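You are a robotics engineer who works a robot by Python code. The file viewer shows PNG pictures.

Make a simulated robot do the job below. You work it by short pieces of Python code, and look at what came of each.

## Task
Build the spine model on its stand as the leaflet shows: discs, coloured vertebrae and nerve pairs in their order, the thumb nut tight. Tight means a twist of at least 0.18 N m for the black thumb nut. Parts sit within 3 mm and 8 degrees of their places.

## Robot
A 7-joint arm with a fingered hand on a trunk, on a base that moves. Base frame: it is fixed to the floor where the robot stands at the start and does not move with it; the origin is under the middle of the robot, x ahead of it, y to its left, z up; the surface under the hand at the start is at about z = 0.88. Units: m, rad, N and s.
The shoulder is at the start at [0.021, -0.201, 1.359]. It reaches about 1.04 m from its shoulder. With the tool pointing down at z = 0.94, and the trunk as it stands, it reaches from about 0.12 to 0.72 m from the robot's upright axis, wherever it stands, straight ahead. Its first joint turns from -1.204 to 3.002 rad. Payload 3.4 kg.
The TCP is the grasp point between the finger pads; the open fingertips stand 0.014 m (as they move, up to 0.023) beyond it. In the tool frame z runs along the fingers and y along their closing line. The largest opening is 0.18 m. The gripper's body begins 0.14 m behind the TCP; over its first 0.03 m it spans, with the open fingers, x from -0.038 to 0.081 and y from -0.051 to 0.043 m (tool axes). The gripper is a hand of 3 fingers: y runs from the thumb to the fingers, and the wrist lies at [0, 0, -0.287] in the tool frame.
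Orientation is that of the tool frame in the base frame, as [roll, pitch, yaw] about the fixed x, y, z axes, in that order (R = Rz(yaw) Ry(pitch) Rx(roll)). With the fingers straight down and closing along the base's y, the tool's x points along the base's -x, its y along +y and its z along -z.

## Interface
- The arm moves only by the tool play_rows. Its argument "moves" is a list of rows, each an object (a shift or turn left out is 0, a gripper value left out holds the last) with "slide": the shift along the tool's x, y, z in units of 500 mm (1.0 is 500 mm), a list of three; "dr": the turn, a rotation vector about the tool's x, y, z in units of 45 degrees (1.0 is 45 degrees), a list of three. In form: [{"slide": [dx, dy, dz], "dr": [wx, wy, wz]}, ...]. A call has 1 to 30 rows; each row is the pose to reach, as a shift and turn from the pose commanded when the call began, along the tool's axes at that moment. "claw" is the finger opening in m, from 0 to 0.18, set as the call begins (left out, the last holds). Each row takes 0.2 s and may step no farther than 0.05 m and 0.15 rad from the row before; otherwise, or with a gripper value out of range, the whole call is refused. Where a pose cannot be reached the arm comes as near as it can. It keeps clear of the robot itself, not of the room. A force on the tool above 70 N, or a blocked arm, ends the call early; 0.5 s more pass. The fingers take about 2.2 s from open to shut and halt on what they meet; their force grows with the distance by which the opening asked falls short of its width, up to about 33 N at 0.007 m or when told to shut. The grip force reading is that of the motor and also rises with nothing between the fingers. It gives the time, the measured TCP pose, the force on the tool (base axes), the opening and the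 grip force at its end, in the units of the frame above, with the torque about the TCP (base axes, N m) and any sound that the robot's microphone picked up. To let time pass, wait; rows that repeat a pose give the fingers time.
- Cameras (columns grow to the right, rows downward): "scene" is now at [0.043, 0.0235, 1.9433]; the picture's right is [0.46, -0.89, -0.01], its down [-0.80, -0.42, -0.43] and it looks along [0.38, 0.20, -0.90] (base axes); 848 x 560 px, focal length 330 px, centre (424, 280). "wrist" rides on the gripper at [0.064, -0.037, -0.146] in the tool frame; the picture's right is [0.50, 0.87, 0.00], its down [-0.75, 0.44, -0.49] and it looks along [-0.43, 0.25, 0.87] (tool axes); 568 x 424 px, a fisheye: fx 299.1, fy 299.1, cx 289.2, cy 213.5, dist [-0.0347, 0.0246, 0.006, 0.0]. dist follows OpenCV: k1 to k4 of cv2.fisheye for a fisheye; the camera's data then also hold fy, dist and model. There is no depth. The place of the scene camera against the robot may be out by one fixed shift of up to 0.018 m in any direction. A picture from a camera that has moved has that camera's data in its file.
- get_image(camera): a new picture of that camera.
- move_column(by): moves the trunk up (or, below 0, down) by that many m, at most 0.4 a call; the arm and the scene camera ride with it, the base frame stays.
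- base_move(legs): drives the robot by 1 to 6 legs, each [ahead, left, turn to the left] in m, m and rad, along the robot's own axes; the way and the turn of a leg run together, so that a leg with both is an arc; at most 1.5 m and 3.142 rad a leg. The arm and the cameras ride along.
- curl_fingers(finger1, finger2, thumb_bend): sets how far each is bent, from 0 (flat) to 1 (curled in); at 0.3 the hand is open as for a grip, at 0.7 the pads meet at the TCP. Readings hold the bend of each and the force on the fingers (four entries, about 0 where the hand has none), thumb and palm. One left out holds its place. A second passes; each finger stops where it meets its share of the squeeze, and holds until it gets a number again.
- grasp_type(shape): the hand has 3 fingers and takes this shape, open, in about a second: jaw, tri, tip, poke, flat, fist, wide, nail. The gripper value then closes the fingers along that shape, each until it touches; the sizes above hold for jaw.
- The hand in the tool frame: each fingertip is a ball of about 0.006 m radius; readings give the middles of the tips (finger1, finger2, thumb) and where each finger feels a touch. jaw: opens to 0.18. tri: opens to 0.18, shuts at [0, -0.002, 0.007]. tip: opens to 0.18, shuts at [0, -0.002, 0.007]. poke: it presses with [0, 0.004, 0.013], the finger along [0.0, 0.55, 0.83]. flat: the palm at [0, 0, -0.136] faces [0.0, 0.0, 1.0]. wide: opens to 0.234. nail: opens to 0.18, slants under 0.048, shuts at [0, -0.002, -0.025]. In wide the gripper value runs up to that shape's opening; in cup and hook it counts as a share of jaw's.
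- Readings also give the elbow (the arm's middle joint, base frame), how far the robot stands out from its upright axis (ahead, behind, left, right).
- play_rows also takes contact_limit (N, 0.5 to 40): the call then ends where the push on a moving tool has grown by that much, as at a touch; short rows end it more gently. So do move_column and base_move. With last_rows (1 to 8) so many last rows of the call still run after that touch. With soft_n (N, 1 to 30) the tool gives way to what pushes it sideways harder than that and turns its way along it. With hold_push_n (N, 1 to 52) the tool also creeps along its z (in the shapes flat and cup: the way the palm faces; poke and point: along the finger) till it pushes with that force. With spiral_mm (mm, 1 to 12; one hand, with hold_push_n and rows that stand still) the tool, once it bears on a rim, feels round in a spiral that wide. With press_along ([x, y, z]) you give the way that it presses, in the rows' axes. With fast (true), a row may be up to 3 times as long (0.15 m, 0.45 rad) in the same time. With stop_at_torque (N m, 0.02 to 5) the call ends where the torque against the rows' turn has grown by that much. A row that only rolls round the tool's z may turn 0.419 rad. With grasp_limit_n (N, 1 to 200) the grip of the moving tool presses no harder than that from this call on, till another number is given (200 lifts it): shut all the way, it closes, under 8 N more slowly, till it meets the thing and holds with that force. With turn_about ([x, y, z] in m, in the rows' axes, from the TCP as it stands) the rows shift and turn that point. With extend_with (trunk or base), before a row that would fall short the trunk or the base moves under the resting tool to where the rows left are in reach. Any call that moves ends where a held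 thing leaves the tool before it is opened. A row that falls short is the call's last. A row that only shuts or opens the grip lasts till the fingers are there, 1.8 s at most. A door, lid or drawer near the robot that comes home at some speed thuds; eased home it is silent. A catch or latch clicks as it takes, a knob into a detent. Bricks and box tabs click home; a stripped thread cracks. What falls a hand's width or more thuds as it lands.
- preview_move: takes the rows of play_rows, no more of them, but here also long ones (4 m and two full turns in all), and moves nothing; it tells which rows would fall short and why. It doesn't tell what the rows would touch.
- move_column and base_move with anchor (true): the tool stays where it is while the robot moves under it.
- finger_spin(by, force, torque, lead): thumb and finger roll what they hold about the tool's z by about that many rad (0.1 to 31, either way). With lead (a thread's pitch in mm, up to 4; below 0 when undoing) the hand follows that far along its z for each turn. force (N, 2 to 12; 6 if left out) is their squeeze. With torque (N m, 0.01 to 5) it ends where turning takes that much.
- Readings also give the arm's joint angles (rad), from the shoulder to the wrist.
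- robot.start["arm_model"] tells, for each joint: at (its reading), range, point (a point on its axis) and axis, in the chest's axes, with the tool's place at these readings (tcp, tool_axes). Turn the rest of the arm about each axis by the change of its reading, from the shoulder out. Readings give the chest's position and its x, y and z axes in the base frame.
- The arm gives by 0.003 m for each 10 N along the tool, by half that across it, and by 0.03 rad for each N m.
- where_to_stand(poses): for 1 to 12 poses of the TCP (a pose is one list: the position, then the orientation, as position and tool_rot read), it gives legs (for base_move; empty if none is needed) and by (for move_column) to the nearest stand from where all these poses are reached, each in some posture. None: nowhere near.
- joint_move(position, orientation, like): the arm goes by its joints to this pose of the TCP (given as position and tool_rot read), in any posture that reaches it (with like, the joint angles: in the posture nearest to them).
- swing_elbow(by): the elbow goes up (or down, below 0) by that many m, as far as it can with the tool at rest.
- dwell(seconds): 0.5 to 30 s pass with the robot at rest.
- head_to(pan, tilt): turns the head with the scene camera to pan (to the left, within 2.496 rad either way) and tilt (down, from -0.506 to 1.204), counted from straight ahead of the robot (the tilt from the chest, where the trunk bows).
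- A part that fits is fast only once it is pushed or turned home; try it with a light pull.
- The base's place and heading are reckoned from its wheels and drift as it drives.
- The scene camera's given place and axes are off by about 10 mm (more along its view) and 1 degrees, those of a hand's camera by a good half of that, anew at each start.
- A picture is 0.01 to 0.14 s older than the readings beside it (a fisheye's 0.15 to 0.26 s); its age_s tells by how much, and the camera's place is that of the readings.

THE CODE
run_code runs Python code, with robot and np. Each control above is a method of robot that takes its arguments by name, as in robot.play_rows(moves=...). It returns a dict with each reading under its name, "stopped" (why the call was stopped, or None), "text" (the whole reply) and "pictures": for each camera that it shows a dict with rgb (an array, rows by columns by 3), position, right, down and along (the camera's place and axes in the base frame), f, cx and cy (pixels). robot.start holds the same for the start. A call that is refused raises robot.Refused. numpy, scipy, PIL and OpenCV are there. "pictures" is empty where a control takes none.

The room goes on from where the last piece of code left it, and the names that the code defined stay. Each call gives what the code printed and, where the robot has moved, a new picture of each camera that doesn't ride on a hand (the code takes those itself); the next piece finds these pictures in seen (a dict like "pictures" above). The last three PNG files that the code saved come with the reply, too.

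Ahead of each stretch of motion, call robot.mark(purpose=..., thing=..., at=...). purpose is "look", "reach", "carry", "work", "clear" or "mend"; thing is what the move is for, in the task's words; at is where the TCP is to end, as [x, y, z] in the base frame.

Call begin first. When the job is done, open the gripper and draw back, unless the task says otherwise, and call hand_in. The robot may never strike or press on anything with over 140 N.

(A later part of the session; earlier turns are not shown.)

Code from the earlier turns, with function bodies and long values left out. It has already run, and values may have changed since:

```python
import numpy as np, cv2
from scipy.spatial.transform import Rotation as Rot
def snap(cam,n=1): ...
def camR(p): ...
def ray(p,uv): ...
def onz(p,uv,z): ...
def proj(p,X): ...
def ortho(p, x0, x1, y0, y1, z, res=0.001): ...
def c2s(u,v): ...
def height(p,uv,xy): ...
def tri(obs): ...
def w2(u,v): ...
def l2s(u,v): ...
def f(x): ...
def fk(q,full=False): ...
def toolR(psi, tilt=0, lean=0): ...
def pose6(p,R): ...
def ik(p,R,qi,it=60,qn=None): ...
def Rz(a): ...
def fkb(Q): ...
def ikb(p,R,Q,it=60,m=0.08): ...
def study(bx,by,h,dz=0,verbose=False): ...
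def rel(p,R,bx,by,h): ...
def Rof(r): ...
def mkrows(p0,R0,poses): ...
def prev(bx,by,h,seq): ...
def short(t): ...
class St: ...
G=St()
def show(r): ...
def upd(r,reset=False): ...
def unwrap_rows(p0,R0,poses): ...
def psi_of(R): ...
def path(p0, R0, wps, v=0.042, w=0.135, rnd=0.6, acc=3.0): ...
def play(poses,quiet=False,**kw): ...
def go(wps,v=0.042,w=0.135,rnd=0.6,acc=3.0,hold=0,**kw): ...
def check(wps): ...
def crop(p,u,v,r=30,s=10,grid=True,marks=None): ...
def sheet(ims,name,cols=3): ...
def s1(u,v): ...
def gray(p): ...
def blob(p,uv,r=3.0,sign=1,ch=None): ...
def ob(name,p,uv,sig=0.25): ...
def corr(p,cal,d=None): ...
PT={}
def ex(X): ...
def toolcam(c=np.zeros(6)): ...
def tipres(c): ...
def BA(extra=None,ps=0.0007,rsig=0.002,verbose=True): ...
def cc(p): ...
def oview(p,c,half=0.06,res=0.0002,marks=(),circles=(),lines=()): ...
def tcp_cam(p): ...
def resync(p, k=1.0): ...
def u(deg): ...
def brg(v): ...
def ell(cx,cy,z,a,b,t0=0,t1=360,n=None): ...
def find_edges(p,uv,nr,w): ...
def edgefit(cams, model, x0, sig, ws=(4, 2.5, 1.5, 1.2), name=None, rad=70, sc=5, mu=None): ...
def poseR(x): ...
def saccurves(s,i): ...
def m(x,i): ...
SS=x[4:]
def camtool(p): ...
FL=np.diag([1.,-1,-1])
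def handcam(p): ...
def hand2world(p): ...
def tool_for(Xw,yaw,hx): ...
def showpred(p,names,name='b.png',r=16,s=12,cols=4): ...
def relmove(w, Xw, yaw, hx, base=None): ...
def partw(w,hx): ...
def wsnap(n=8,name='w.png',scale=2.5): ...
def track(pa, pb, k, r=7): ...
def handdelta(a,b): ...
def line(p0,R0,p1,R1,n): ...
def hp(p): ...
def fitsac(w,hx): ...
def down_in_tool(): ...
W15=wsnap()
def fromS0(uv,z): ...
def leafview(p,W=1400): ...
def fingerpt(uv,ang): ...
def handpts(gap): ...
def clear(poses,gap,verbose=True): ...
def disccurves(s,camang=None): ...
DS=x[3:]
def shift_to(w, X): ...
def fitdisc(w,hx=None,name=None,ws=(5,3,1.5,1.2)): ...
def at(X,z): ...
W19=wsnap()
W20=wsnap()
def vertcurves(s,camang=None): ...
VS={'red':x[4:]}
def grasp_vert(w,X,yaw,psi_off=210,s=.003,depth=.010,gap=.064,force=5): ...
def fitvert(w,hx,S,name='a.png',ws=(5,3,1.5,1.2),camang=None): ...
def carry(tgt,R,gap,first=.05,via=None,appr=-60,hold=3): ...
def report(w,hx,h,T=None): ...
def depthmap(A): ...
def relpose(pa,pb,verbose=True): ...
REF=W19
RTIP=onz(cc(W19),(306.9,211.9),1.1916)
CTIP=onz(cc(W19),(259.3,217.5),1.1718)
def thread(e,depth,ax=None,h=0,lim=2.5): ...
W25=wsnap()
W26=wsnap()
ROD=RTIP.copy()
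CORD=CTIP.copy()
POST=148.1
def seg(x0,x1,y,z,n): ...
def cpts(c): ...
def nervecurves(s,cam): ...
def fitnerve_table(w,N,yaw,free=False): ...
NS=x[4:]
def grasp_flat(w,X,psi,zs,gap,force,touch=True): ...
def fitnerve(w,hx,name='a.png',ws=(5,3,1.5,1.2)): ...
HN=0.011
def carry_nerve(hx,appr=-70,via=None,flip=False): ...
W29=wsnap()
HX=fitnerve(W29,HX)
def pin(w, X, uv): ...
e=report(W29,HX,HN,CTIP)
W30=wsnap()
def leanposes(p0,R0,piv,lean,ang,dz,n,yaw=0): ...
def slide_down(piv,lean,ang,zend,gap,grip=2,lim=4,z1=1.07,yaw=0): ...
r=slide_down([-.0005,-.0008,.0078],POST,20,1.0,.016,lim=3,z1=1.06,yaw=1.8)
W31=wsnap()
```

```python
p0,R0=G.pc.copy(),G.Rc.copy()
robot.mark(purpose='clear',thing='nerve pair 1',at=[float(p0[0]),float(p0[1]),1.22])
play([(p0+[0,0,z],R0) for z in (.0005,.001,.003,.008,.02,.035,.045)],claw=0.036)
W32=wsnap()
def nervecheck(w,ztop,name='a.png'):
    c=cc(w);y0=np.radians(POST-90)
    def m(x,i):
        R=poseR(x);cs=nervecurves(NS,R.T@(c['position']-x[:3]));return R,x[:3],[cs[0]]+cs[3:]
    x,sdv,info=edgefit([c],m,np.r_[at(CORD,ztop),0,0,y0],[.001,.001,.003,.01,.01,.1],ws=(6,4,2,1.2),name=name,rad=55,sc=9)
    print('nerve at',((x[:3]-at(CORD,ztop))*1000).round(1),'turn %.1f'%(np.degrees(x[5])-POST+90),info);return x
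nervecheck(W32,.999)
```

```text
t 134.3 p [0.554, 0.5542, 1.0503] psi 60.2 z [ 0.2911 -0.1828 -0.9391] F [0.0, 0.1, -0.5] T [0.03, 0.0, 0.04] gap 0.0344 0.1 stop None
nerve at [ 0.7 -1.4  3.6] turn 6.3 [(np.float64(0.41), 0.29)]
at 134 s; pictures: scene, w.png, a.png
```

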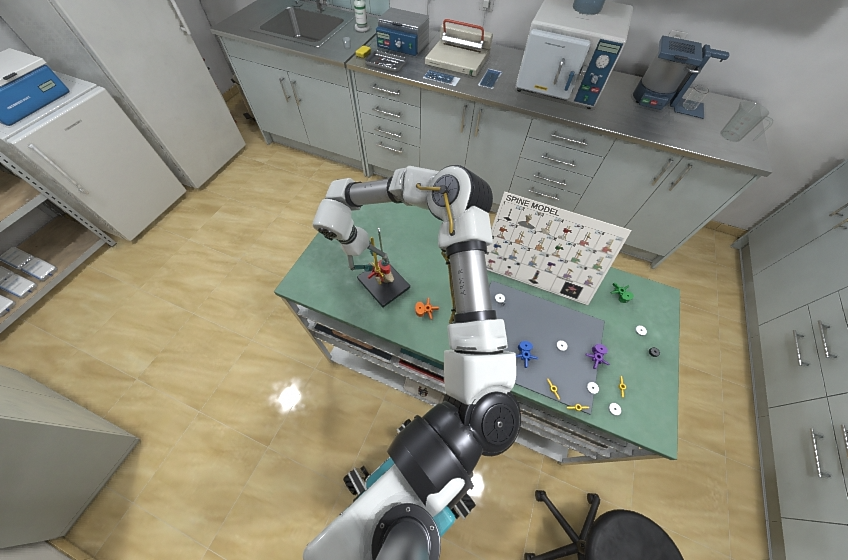

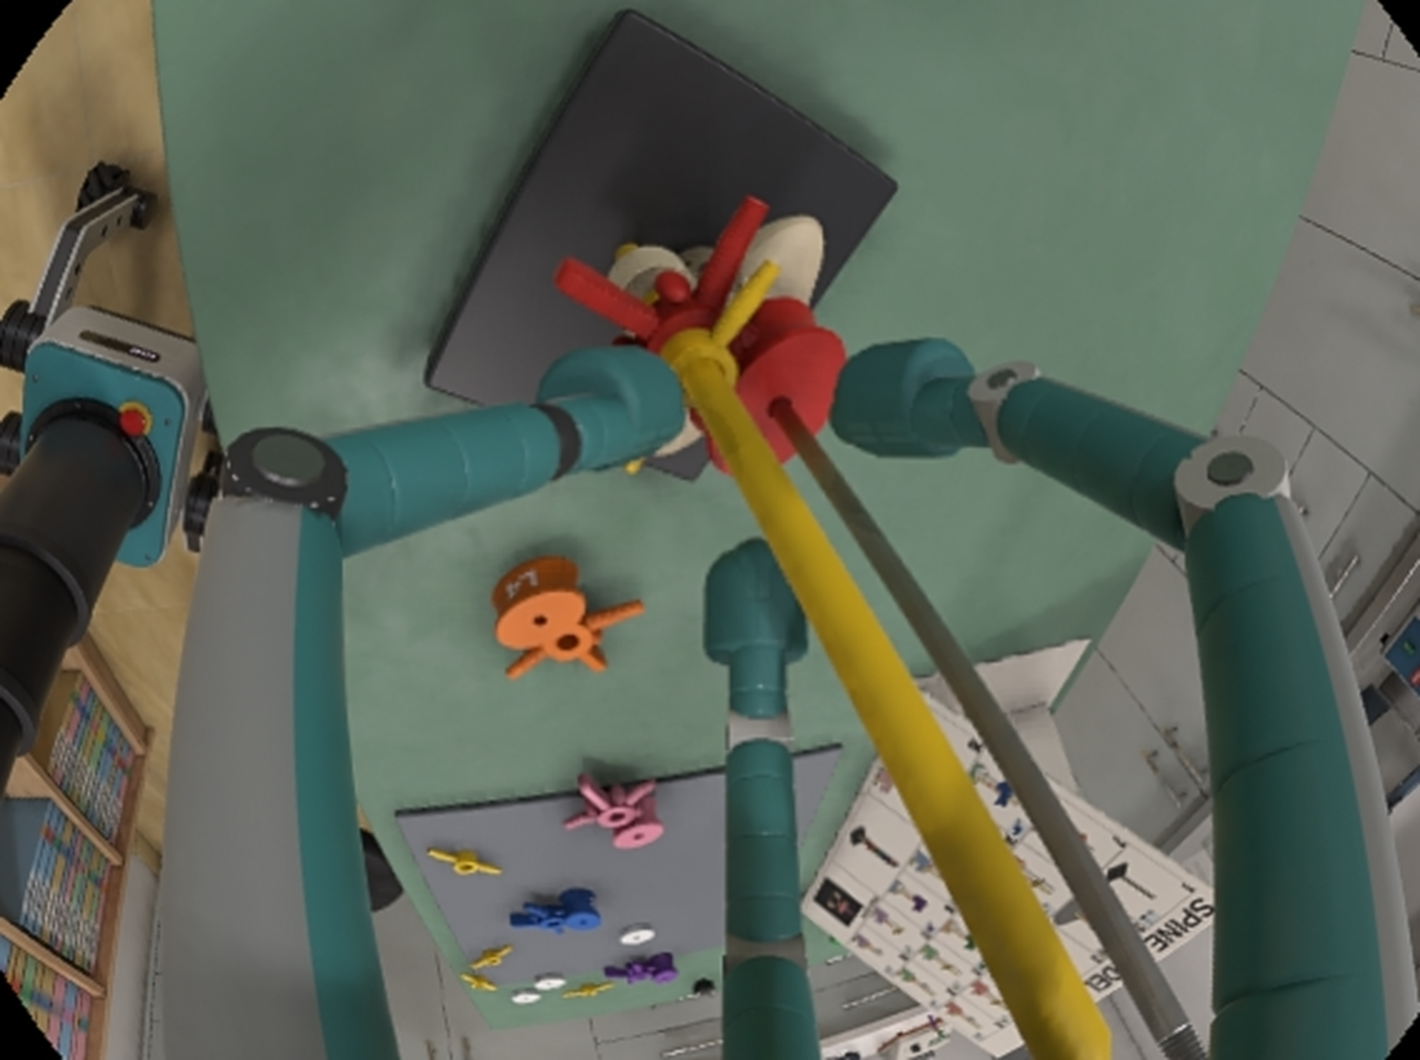

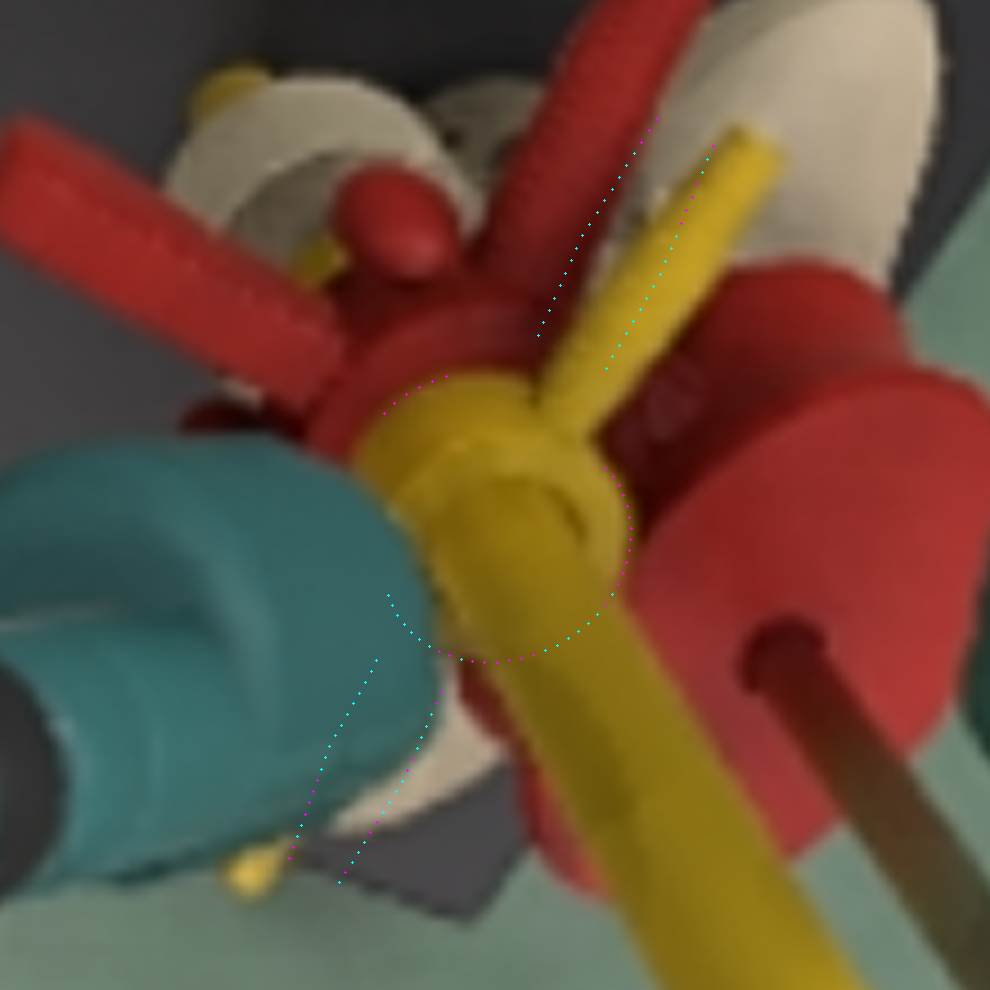

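```python
def tipsdir(w,uv1,uv2,z):
    A,B=onz(cc(w),uv1,z),onz(cc(w),uv2,z);t=(brg(A-B)-(POST-90)+90)%180-90
    print('turn %.1f'%t,'length %.4f'%np.linalg.norm(A-B),'mid',(((A+B)/2-CORD)[:2]*1000).round(1));return t
for z in (.990,.994,.998): tipsdir(W32,w2(772,265),w2(632,468),z)
tipsdir(W31,(336.5,132.5),(270.8,231.5),.999)
sheet([oview(cc(W32),at(CORD,.994),.055,.00011,lines=[(at(CORD,0)+.04*u(POST-90),at(CORD,0)-.04*u(POST-90)),(ROD,CORD+.04*u(POST))])],'a.png')
```

```text
turn -2.1 length 0.0705 mid [ 2.7 -5.6]
turn -2.1 length 0.0689 mid [ 1.6 -3.5]
turn -2.1 length 0.0673 mid [ 0.5 -1.3]
turn 1.8 length 0.0678 mid [ 0.8 -1.1]
at 134 s; pictures: a.png
```

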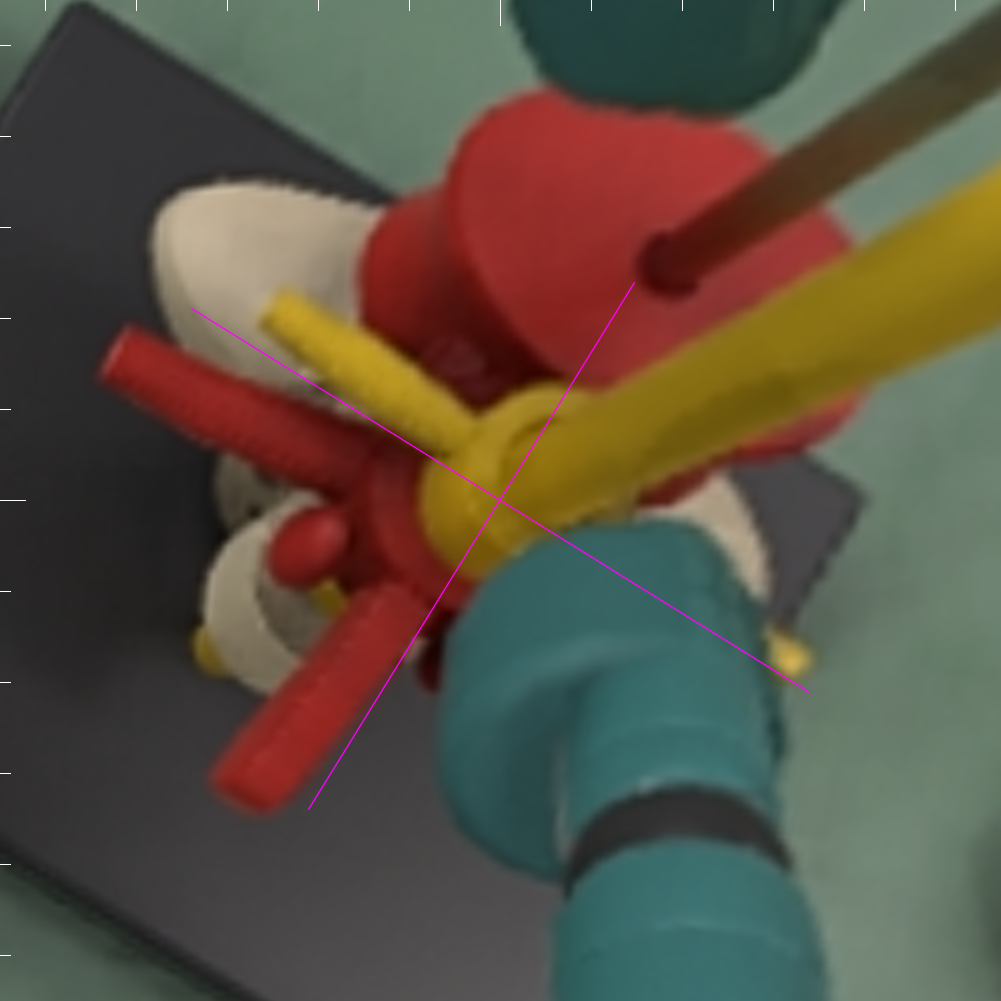

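```python
def fitstack(w,curves,z0,name=None,ws=(4,2.5,1.5,1.2),rad=55,sc=7):
    x,sdv,info=edgefit([cc(w)],lambda x,i:(poseR(x),x[:3],curves),np.r_[at(ROD,z0),0,0,np.radians(POST)],[.001,.001,.004,.01,.01,.03],ws=ws,name='tmp.png',rad=rad,sc=sc)
    print('xy',((x[:2]-ROD[:2])*1000).round(1),'z %.4f +- %.4f'%(x[2],sdv[2]),np.degrees(x[3:]-[0,0,np.radians(POST)]).round(1),info);return G.ims[0]
ims=[fitstack(W15,saccurves(SS,-1)[:3],.961),fitstack(W20,saccurves(SS,-1)[:4],.961),fitstack(W19,saccurves(SS,-1)[:4],.961),fitstack(W25,disccurves(DS)[:1],.97),fitstack(W26,vertcurves(VS['red'])[:2],.998),fitstack(W32,vertcurves(VS['red'])[:2],1.0)]
sheet(ims,'a.png',3)
```

```text
xy [-1.3  0.6] z 0.9616 +- 0.0005 [ 0.2  0.2 -1.9] [(np.float64(0.68), 0.18)]
xy [-1.2 -0.3] z 0.9629 +- 0.0007 [ 0.   0.2 -2. ] [(np.float64(0.75), 0.18)]
xy [-0.6  0.5] z 0.9648 +- 0.0009 [-0.2 -0.1 -2.5] [(np.float64(0.71), 0.19)]
xy [-1.  -1.6] z 0.9698 +- 0.0010 [ 0.2 -0.2  0. ] [(np.float64(0.9), 0.21)]
xy [0.5 0.1] z 0.9989 +- 0.0004 [ 0.3  0.5 -2.7] [(np.float64(0.68), 0.24)]
xy [-0.4 -0.6] z 0.9992 +- 0.0006 [ 0.5  0.5 -2.5] [(np.float64(0.57), 0.27)]
at 134 s; pictures: tmp.png
```

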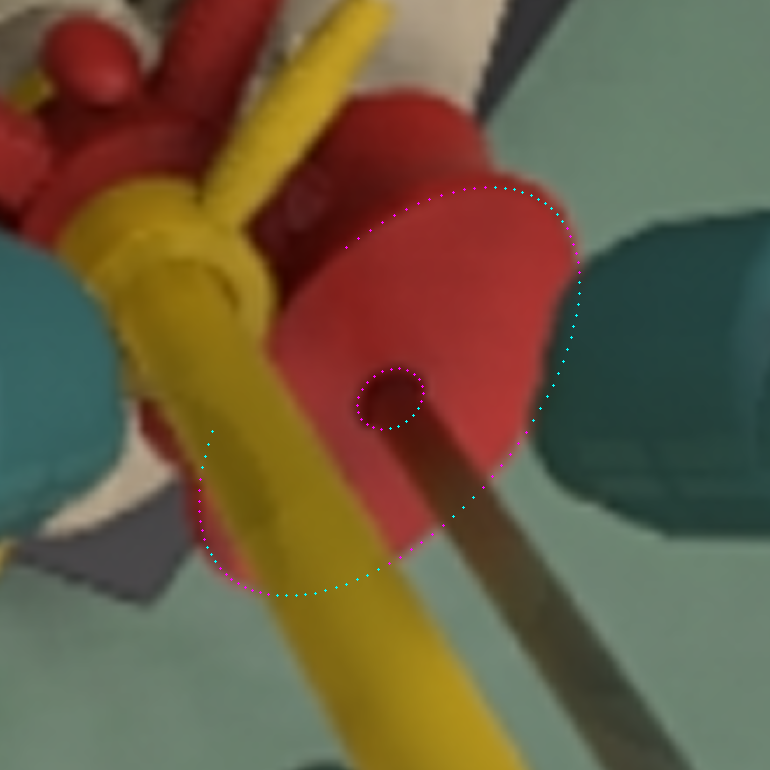

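```python
POST=147.7;ANT=POST-180;a=u(ANT);ZM=0.8897
PEG=np.array([.6178,.0995,.9]);D=PT['d2'];print(brg(PEG-D),np.linalg.norm((PEG-D)[:2]))
p0,R0=G.pc.copy(),G.Rc.copy()
wp=[(at(p0,1.09),R0),(at(CORD,1.2),toolR(420)),(at(CORD+.015*u(-80),1.23),toolR(420)),(at(ROD+.12*u(-82),1.22),toolR(424)),(at(D+[0,.03,0],1.0),toolR(435)),(at(D,.945),toolR(435))]
ps=path(p0,R0,wp,rnd=.4);c=clear(ps,.04);clear(ps,.052);print(check(wp),len(ps));assert c>0.001
robot.mark(purpose='reach',thing='disc 2',at=[float(D[0]),float(D[1]),.903])
play(ps+[ps[-1]]*2,claw=.05)
W33=wsnap()
def fitdisc_table(w,D):
    ca=brg(cc(w)['position']-D)
    x,sdv,info=edgefit([cc(w)],lambda x,i:(np.eye(3),x[:3],disccurves(DS,ca)),D,[.003,.003,.001],ws=(5,3,1.5,1.2),name='a.png',rad=50,sc=9)
    print('disc',x.round(4),(x-D).round(4),info);return x
DX=fitdisc_table(W33,D)
```

```text
-133.90342700943 0.024790466605016662
clear {'rod': 0.016, 'cord': 0.014, 'leaf': 0.099, 'table': 0.05}
clear {'rod': 0.019, 'cord': 0.02, 'leaf': 0.096, 'table': 0.05}
every row is in reach 20
t 139.6 p [0.6365, 0.1182, 0.9431] psi 74.9 z [ 0.0033  0.0022 -1.    ] F [0.0, -0.3, 0.2] T [0.01, -0.01, 0.0] gap 0.0488 0.0 stop None
disc [0.6346 0.1165 0.8982] [-0.0004 -0.0008 -0.    ] [(np.float64(0.96), 0.16)]
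at 140 s; pictures: scene, w.png, a.png
```

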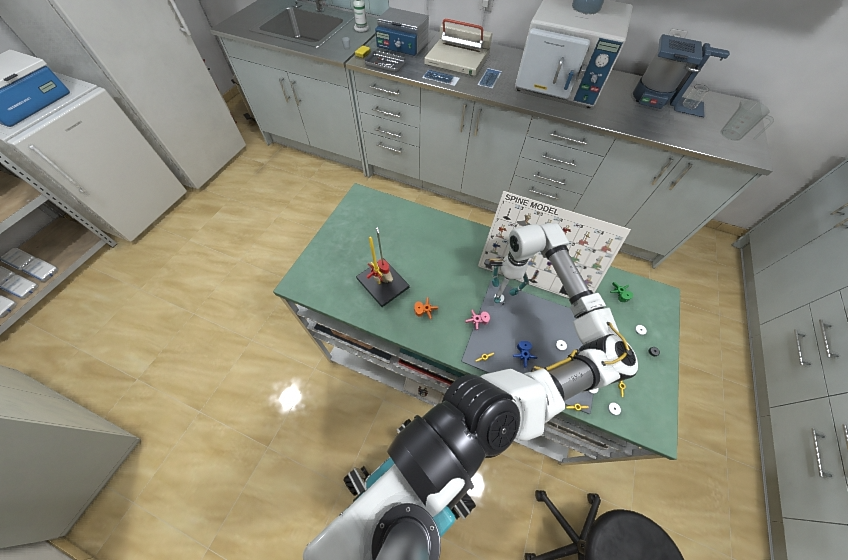

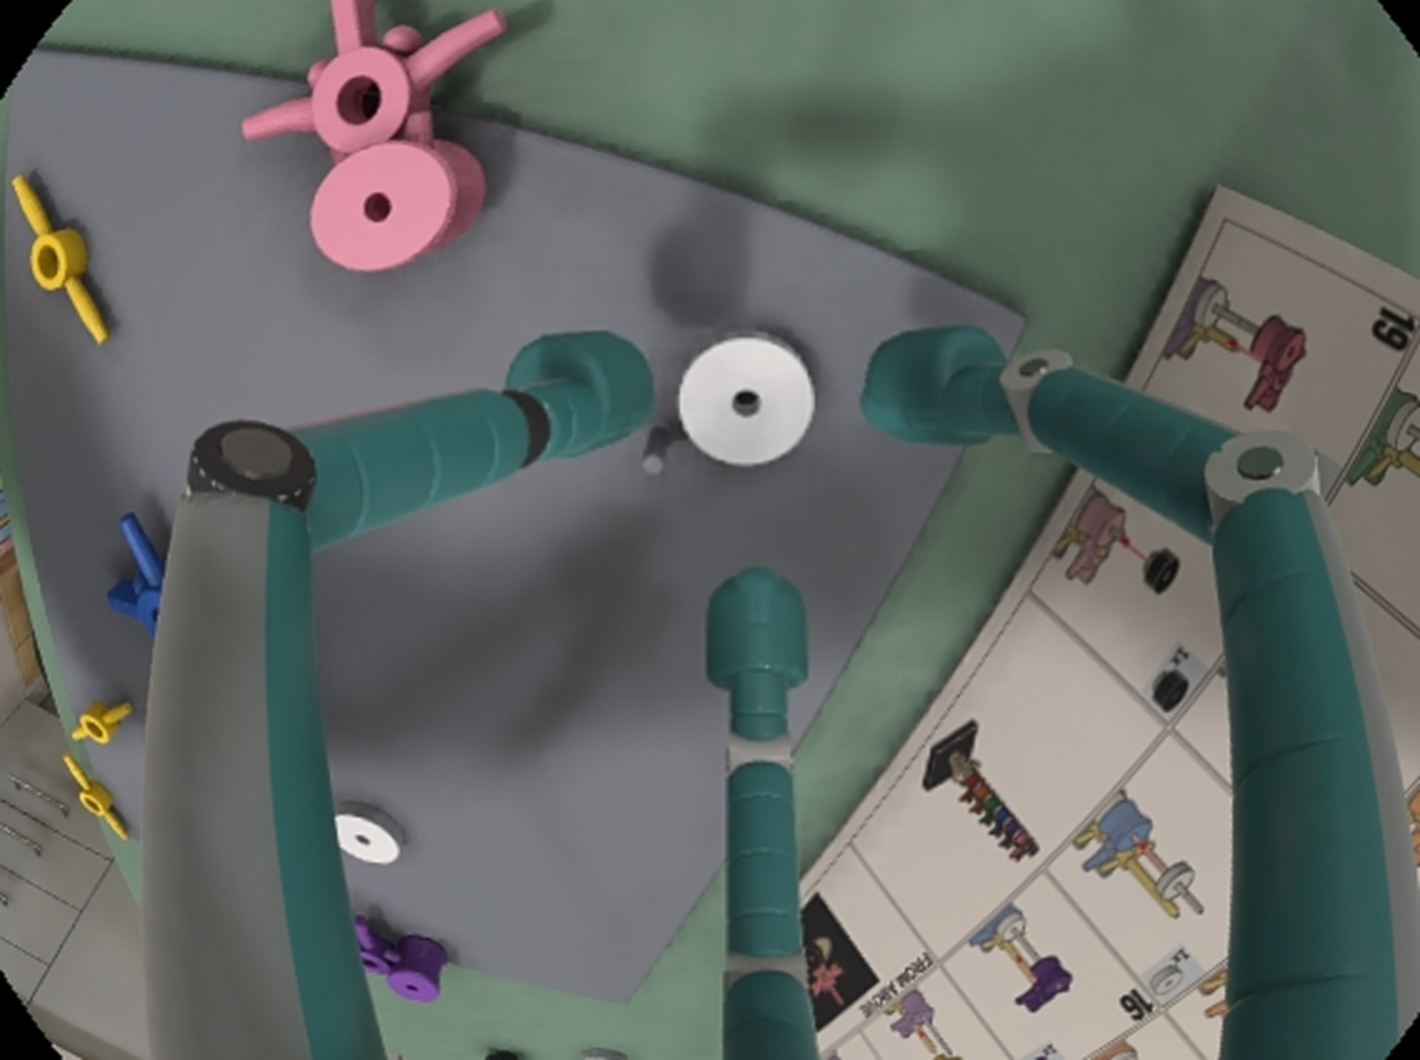

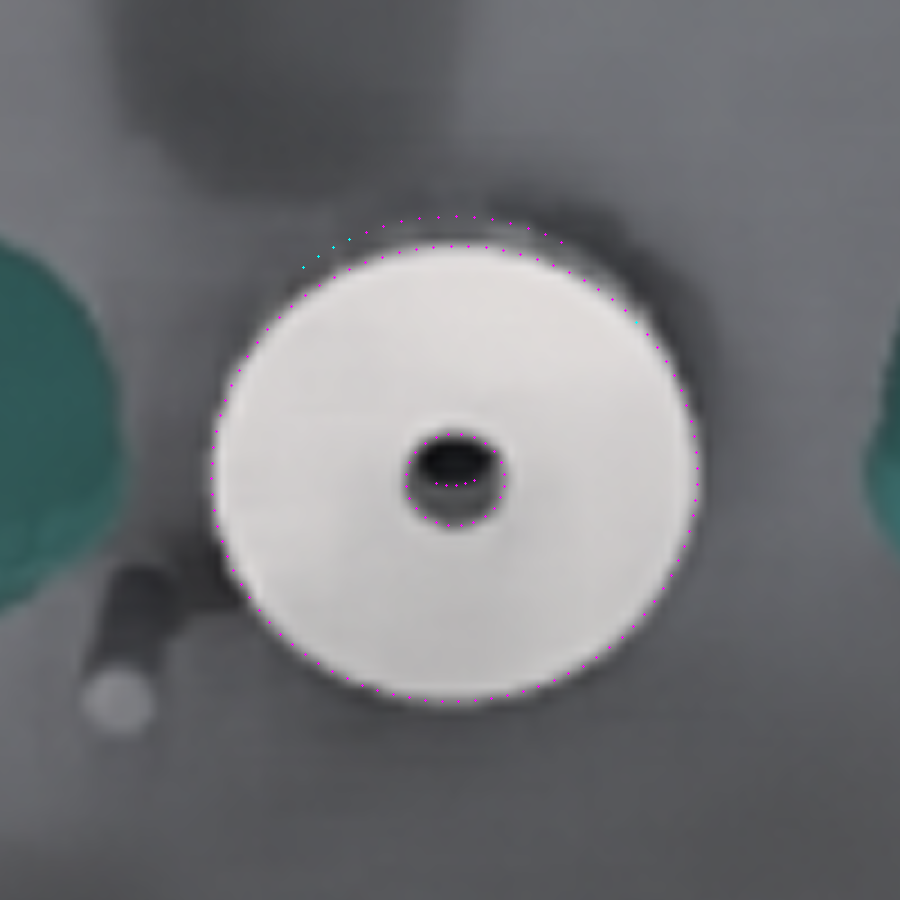

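```python
print(G.pc, G.r['position'] if 'position' in G.r else G.r.keys())
w=wsnap()
```

```text
[0.63499082 0.11736177 0.945     ] [0.6365, 0.1182, 0.9431]
at 140 s; pictures: w.png
```

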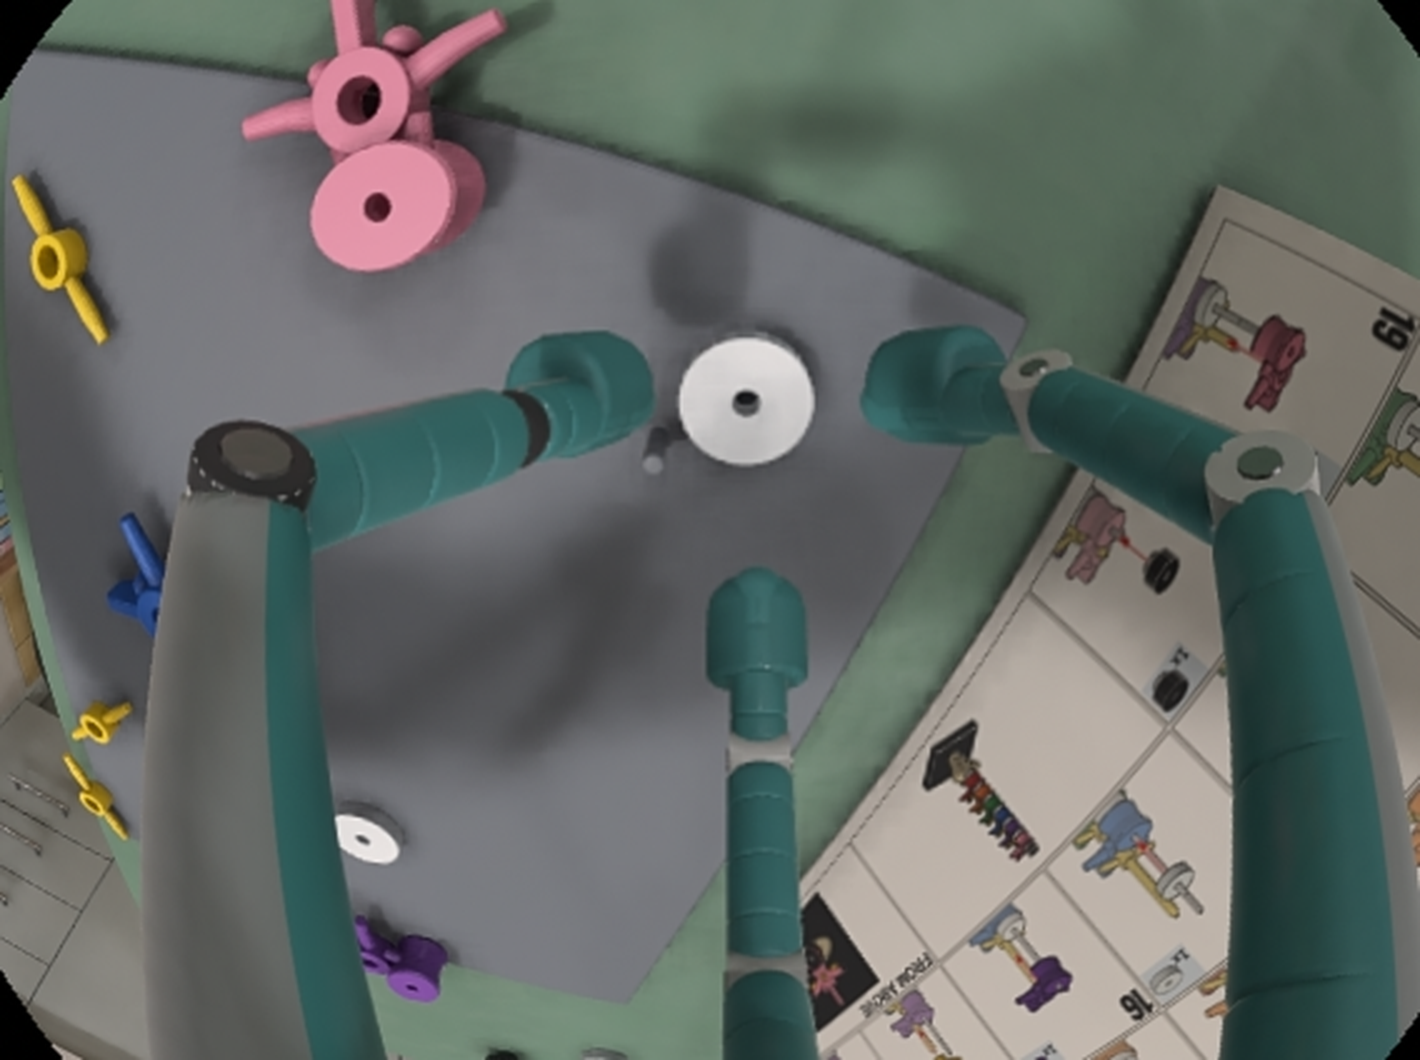

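```python
robot.mark(purpose='reach',thing='disc 2',at=[float(DX[0]),float(DX[1]),0.903])
r=grasp_flat(W33,DX,435,ZM+.0004,.05,4)
W34=wsnap(); HX=fitdisc(W34,name='a.png')
```

```text
t 142.0 p [0.6347, 0.117, 0.9032] psi 75.2 z [-0.0064 -0.0024 -1.    ] F [0.4, 0.8, -0.5] T [0.0, 0.04, 0.03] gap 0.0503 0.0 stop None
[0.1, 0.0, 0.0, 0.0, 0.0, 0.0]
t 143.4 p [0.635, 0.118, 0.9024] psi 75.2 z [-5.e-03 -8.e-04 -1.e+00] F [0.8, 1.9, 1.5] T [0.05, -0.07, 0.0] gap 0.0286 4.3 stop None
[5.5, 3.7, 0.0, 0.0, 3.7, 0.1] [[0.0217, 0.013, 0.0067], [-0.0178, 0.0107, 0.0071], [-0.0008, -0.0178, 0.0078]] [[0.0198, 0.012, 0.0101], [-0.0138, 0.0093, 0.0072], [-0.0001, -0.0124, 0.0065]]
disc [ 2.2 -3.5 -4.8] [0.4 0.7] [0.4 0.4] [(np.float64(0.9), 0.18)]
at 143 s; pictures: scene, w.png, a.png
```

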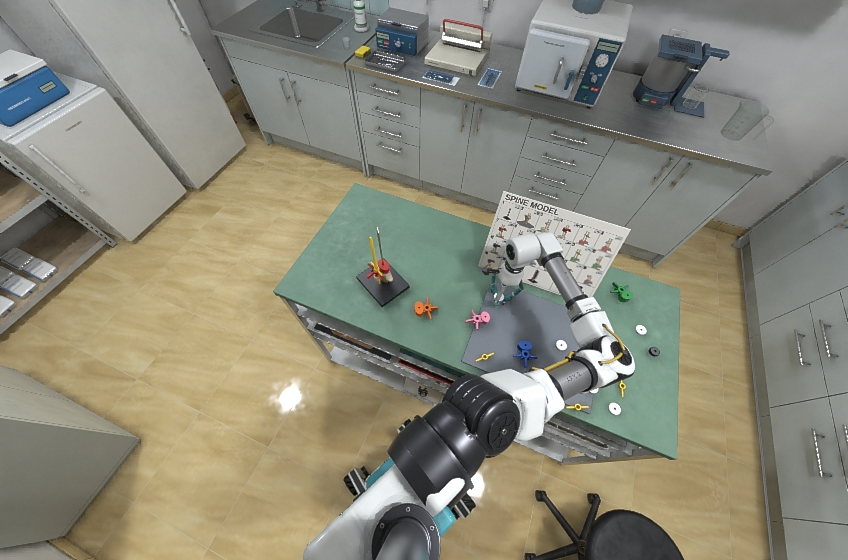

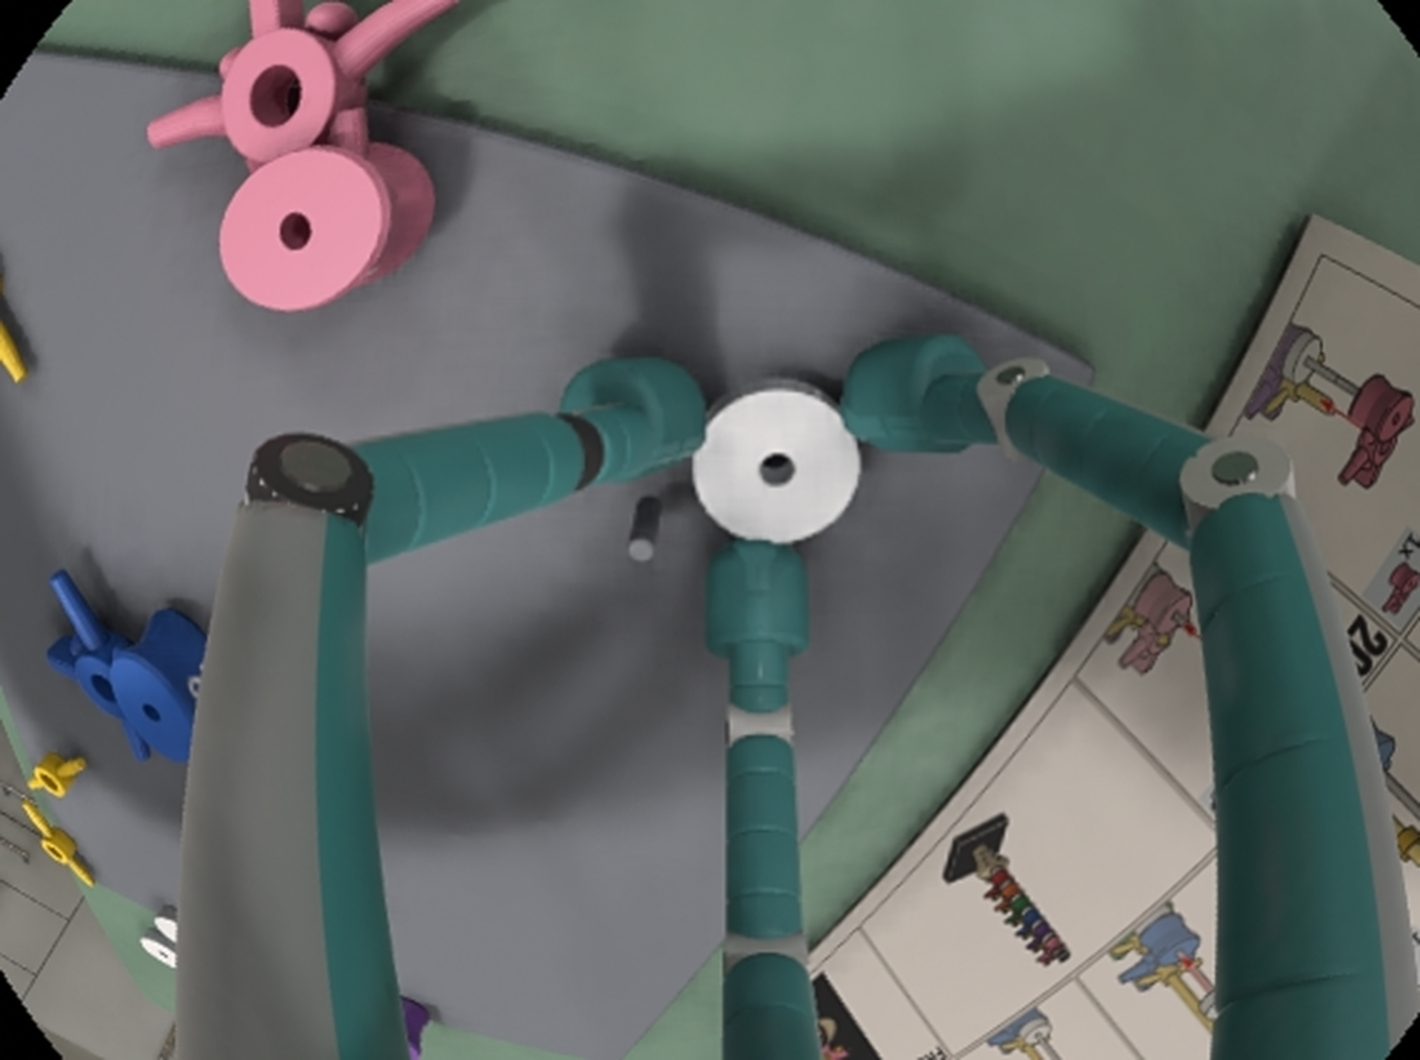

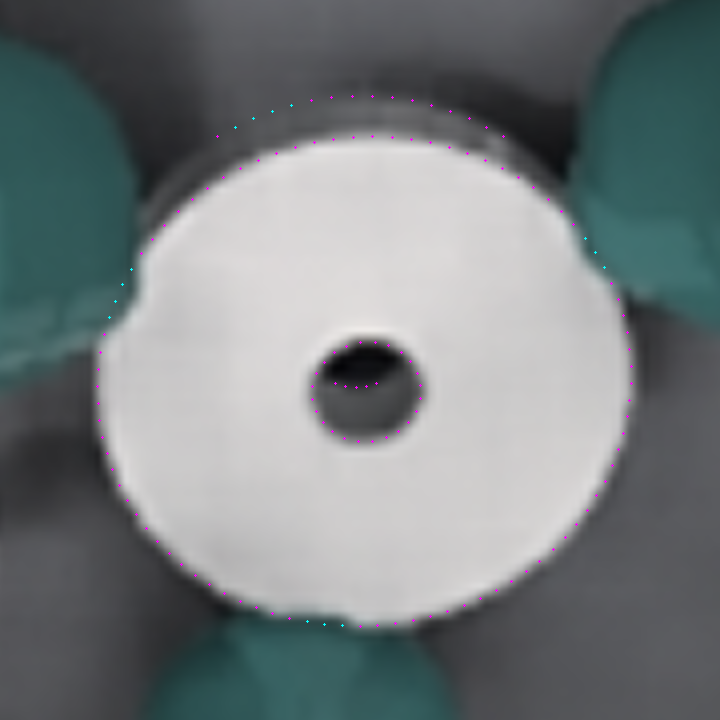

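```python
R=toolR(ANT+30+360 if ANT<0 else ANT+30); tgt=RTIP+[0,0,.013]-(R@FL)@HX[:3]
robot.mark(purpose='carry',thing='disc 2',at=[float(ROD[0]),float(ROD[1]),1.014])
r=carry(tgt,R,.03,first=.06)
W35=wsnap(); HX=fitdisc(W35,HX); relpose(REF,W35); e=report(W35,HX,DS[2])
showpred(W35,['RT','CT'])
```

```text
clear {'rod': 0.013, 'cord': 0.03, 'leaf': 0.088, 'table': 0.019}
every row is in reach 18
t 148.4 p [0.5804, 0.5409, 1.2068] psi 358.0 z [-9.0e-04  2.6e-03 -1.0e+00] F [-0.6, 0.2, -0.4] T [0.01, -0.01, -0.03] gap 0.03 4.2 stop None
disc [ 2.5 -4.2 -4.4] [1.  0.1] [0.4 0.4] [(np.float64(0.87), 0.17)]
relpose n 100 82 med 0.72 0.55 d [-1.3 -0.1  1.1 -0.   0.7 -0. ] sd [0.28 0.25 0.08 0.13 0.18 0.11]
offset [ 2.89 -1.02  2.96] axis [ 0.004 -0.021  1.   ] yaw -2.0 hand-cmd [ 2.7 -0.5 -1.7]
RT [306.  182.7]; CT [266.1 190.9];
at 148 s; pictures: scene, w.png, b.png
```

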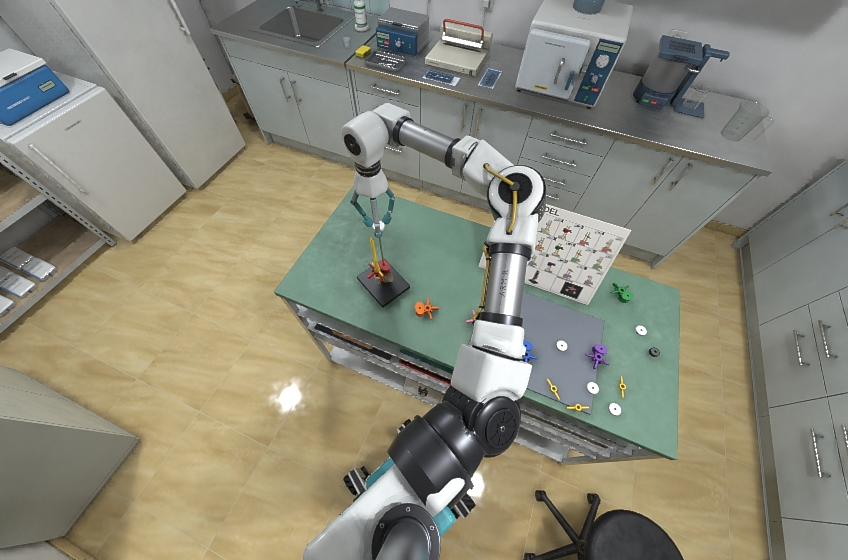

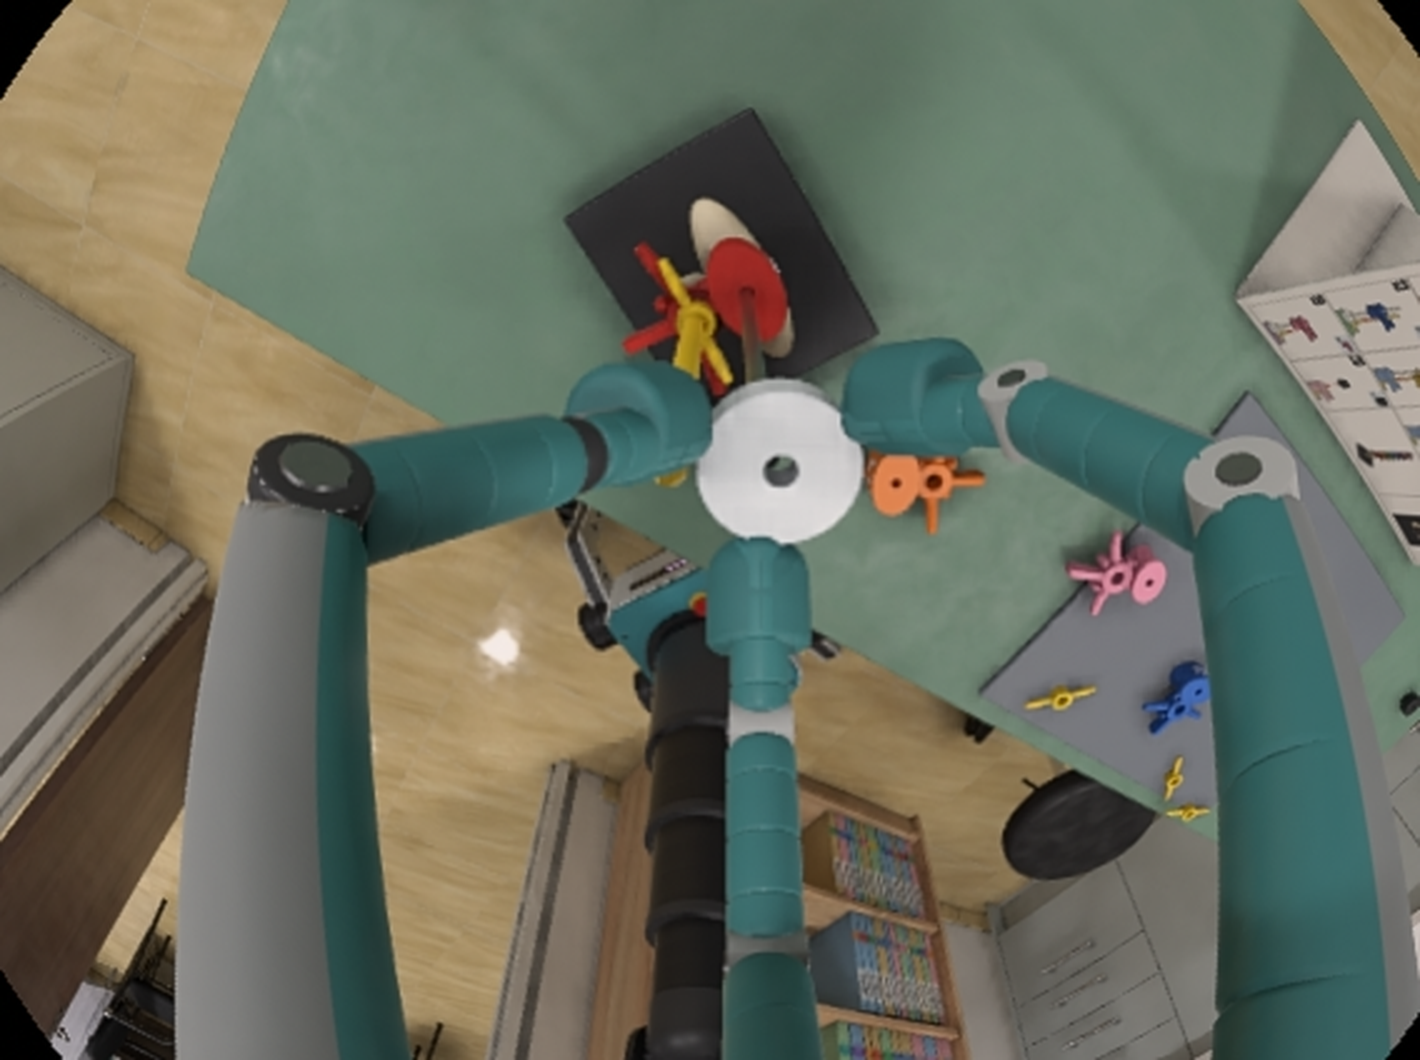

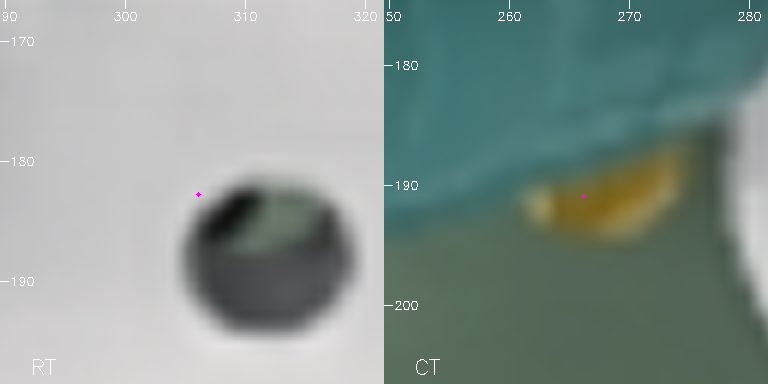

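```python
r=thread(e,.03)
print(r['finger forces'],r['fingertips'])
```

```text
t 151.0 p [0.5768, 0.5413, 1.176] psi 358.0 z [-1.e-03  6.e-04 -1.e+00] F [-0.3, -0.4, -0.6] T [-0.01, 0.0, 0.02] gap 0.03 4.0 stop None
[4.0, 4.6, 0.0, 0.1, 3.3, 0.0] [[0.0217, 0.013, 0.0067], [-0.0178, 0.0107, 0.0071], [-0.0008, -0.0178, 0.0078]]
at 151 s; pictures: scene
```

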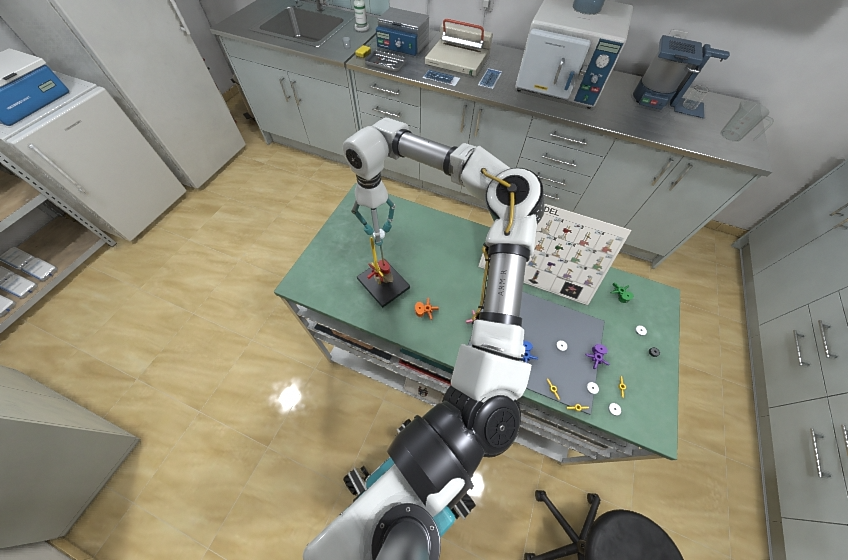

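```python
for q in G.log[18:34]: print(q['time'] if 'time' in q else '', q['position'], q['force'], q.get('opening'), q['stopped'])
r=slide_down([.0025,.0042,.0088],ANT,19.5,.9985+.014,.03)
W36=wsnap()
```

```text
Traceback (most recent call last):
  File "code76", line 1, in <module>
    for q in G.log[18:34]: print(q['time'] if 'time' in q else '', q['position'], q['force'], q.get('opening'), q['stopped'])
                                                                                  ~^^^^^^^^^
KeyError: 'force'
at 151 s; pictures: none, as the robot has not moved
```

```python
print(G.r.keys())
for q in G.log[14:36]: print(q['position'], q.get('force on the tool',''), q['stopped'])
r=slide_down([.0025,.0042,.0088],ANT,19.5,.9985+.014,.03)
W36=wsnap()
```

```text
dict_keys(['stopped', 'text', 'time_s', 'position', 'tool_rot', 'ft_force', 'wrist_torque', 'finger_gap', 'finger_force', 'shape', 'bend', 'finger forces', 'fingertips', 'touch', 'joint angles', 'elbow', "joints allow a turn about the tool's z of", 'trunk travel left (down, up)', 'robot x, y, heading', 'stands out', 'chest position', 'chest axes', 'head pan, tilt', 'pictures'])
[0.5715, 0.5407, 1.1487]  None
[0.5756, 0.5376, 1.0733]  None
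[0.5752, 0.5385, 1.0385]  None
[0.5764, 0.5365, 0.964]  stopped in row 9: the force on the tool changed by as much as was asked; the commanded pose now lies on the row's line, as far along as the tool got
[0.5763, 0.5367, 0.9636]  None
[0.7428, 0.3223, 0.934]  None
[0.7421, 0.3241, 0.8945]  stopped in row 7: the force on the tool changed by as much as was asked; the commanded pose now lies on the row's line, as far along as the tool got
[0.7422, 0.3243, 0.8946]  None
[0.7422, 0.3242, 0.8947]  None
[0.5816, 0.5398, 1.2084]  None
[0.5818, 0.5399, 1.1723]  None
[0.5832, 0.5378, 1.0673]  None
[0.5825, 0.5385, 0.9774]  None
[0.5825, 0.5383, 0.9772]  None
[0.6482, -0.1353, 0.9839]  None
[0.6466, -0.1339, 0.9115]  None
[0.6463, -0.134, 0.9114]  None
[0.5763, 0.5402, 1.219]  None
[0.5769, 0.541, 1.1641]  None
[0.5795, 0.5405, 0.9922]  stopped in row 22: the force on the tool changed by as much as was asked; the commanded pose now lies on the row's line, as far along as the tool got
[0.5794, 0.5406, 0.9925]  None
[0.6426, 0.2982, 0.9367]  None
clear {'rod': -0.002, 'cord': 0.008, 'leaf': 0.316, 'table': 0.111}
every row is in reach
time_s: 158.6
position: [0.5797, 0.5399, 1.0126]
tool_rot: [-2.969, 0.289, -0.015]
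ft_force: [0.8, 0.3, -0.6]
wrist_torque: [0.0, -0.04, -0.04]
finger_gap: 0.031
finger_force: 2.0
shape: jaw
bend: [0.61, 0.63, 0.64]
finger forces: [2.8, 1.8, 0.0, 0.0, 2.1, 0.1]
fingertips: [[0.0233, 0.0126, 0.0068], [-0.0178, 0.0107, 0.0071], [0.0001, -0.0194, 0.0073]]
touch: [[0.0179, 0.011, 0.0084], [-0.0144, 0.0073, 0.007], [0.0, -0.0138, 0.0061]]
joint angles: [-1.063, 2.257, 0.349, 1.246, -0.515, 1.023, -0.784]
elbow: [0.4991, 0.2079, 1.4521]
joints allow a turn about the tool's z of: [4.189, -2.269]
trunk travel left (down, up): [-0.462, 0.08]
robot x, y, heading: [-0.0567, 0.2534, 1.008]
stands out: [0.67, 0.284, 0.259, 0.599]
chest position: [-0.0436, 0.2518, 1.3567]
chest axes: [[0.5309, 0.8474, -0.0064], [-0.8474, 0.5309, 0.0058], [0.0083, 0.0023, 1.0]]
head pan, tilt: [-0.719, 1.051]
stopped in row 19: the force on the tool changed by as much as was asked; the commanded pose now lies on the row's line, as far along as the tool got
t 158.6 p [0.5797, 0.5399, 1.0126] psi 359.1 z [-0.2782  0.1759 -0.9443] F [0.8, 0.3, -0.6] T [0.0, -0.04, -0.04] gap 0.031 2.0 stop stopped in row 19: the force on the tool changed by as much as was asked; the commanded pose now lies on the row's line, as far along as the tool got
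[2.8, 1.8, 0.0, 0.0, 2.1, 0.1] [[0.0233, 0.0126, 0.0068], [-0.0178, 0.0107, 0.0071], [0.0001, -0.0194, 0.0073]]
at 159 s; pictures: scene, w.png
```

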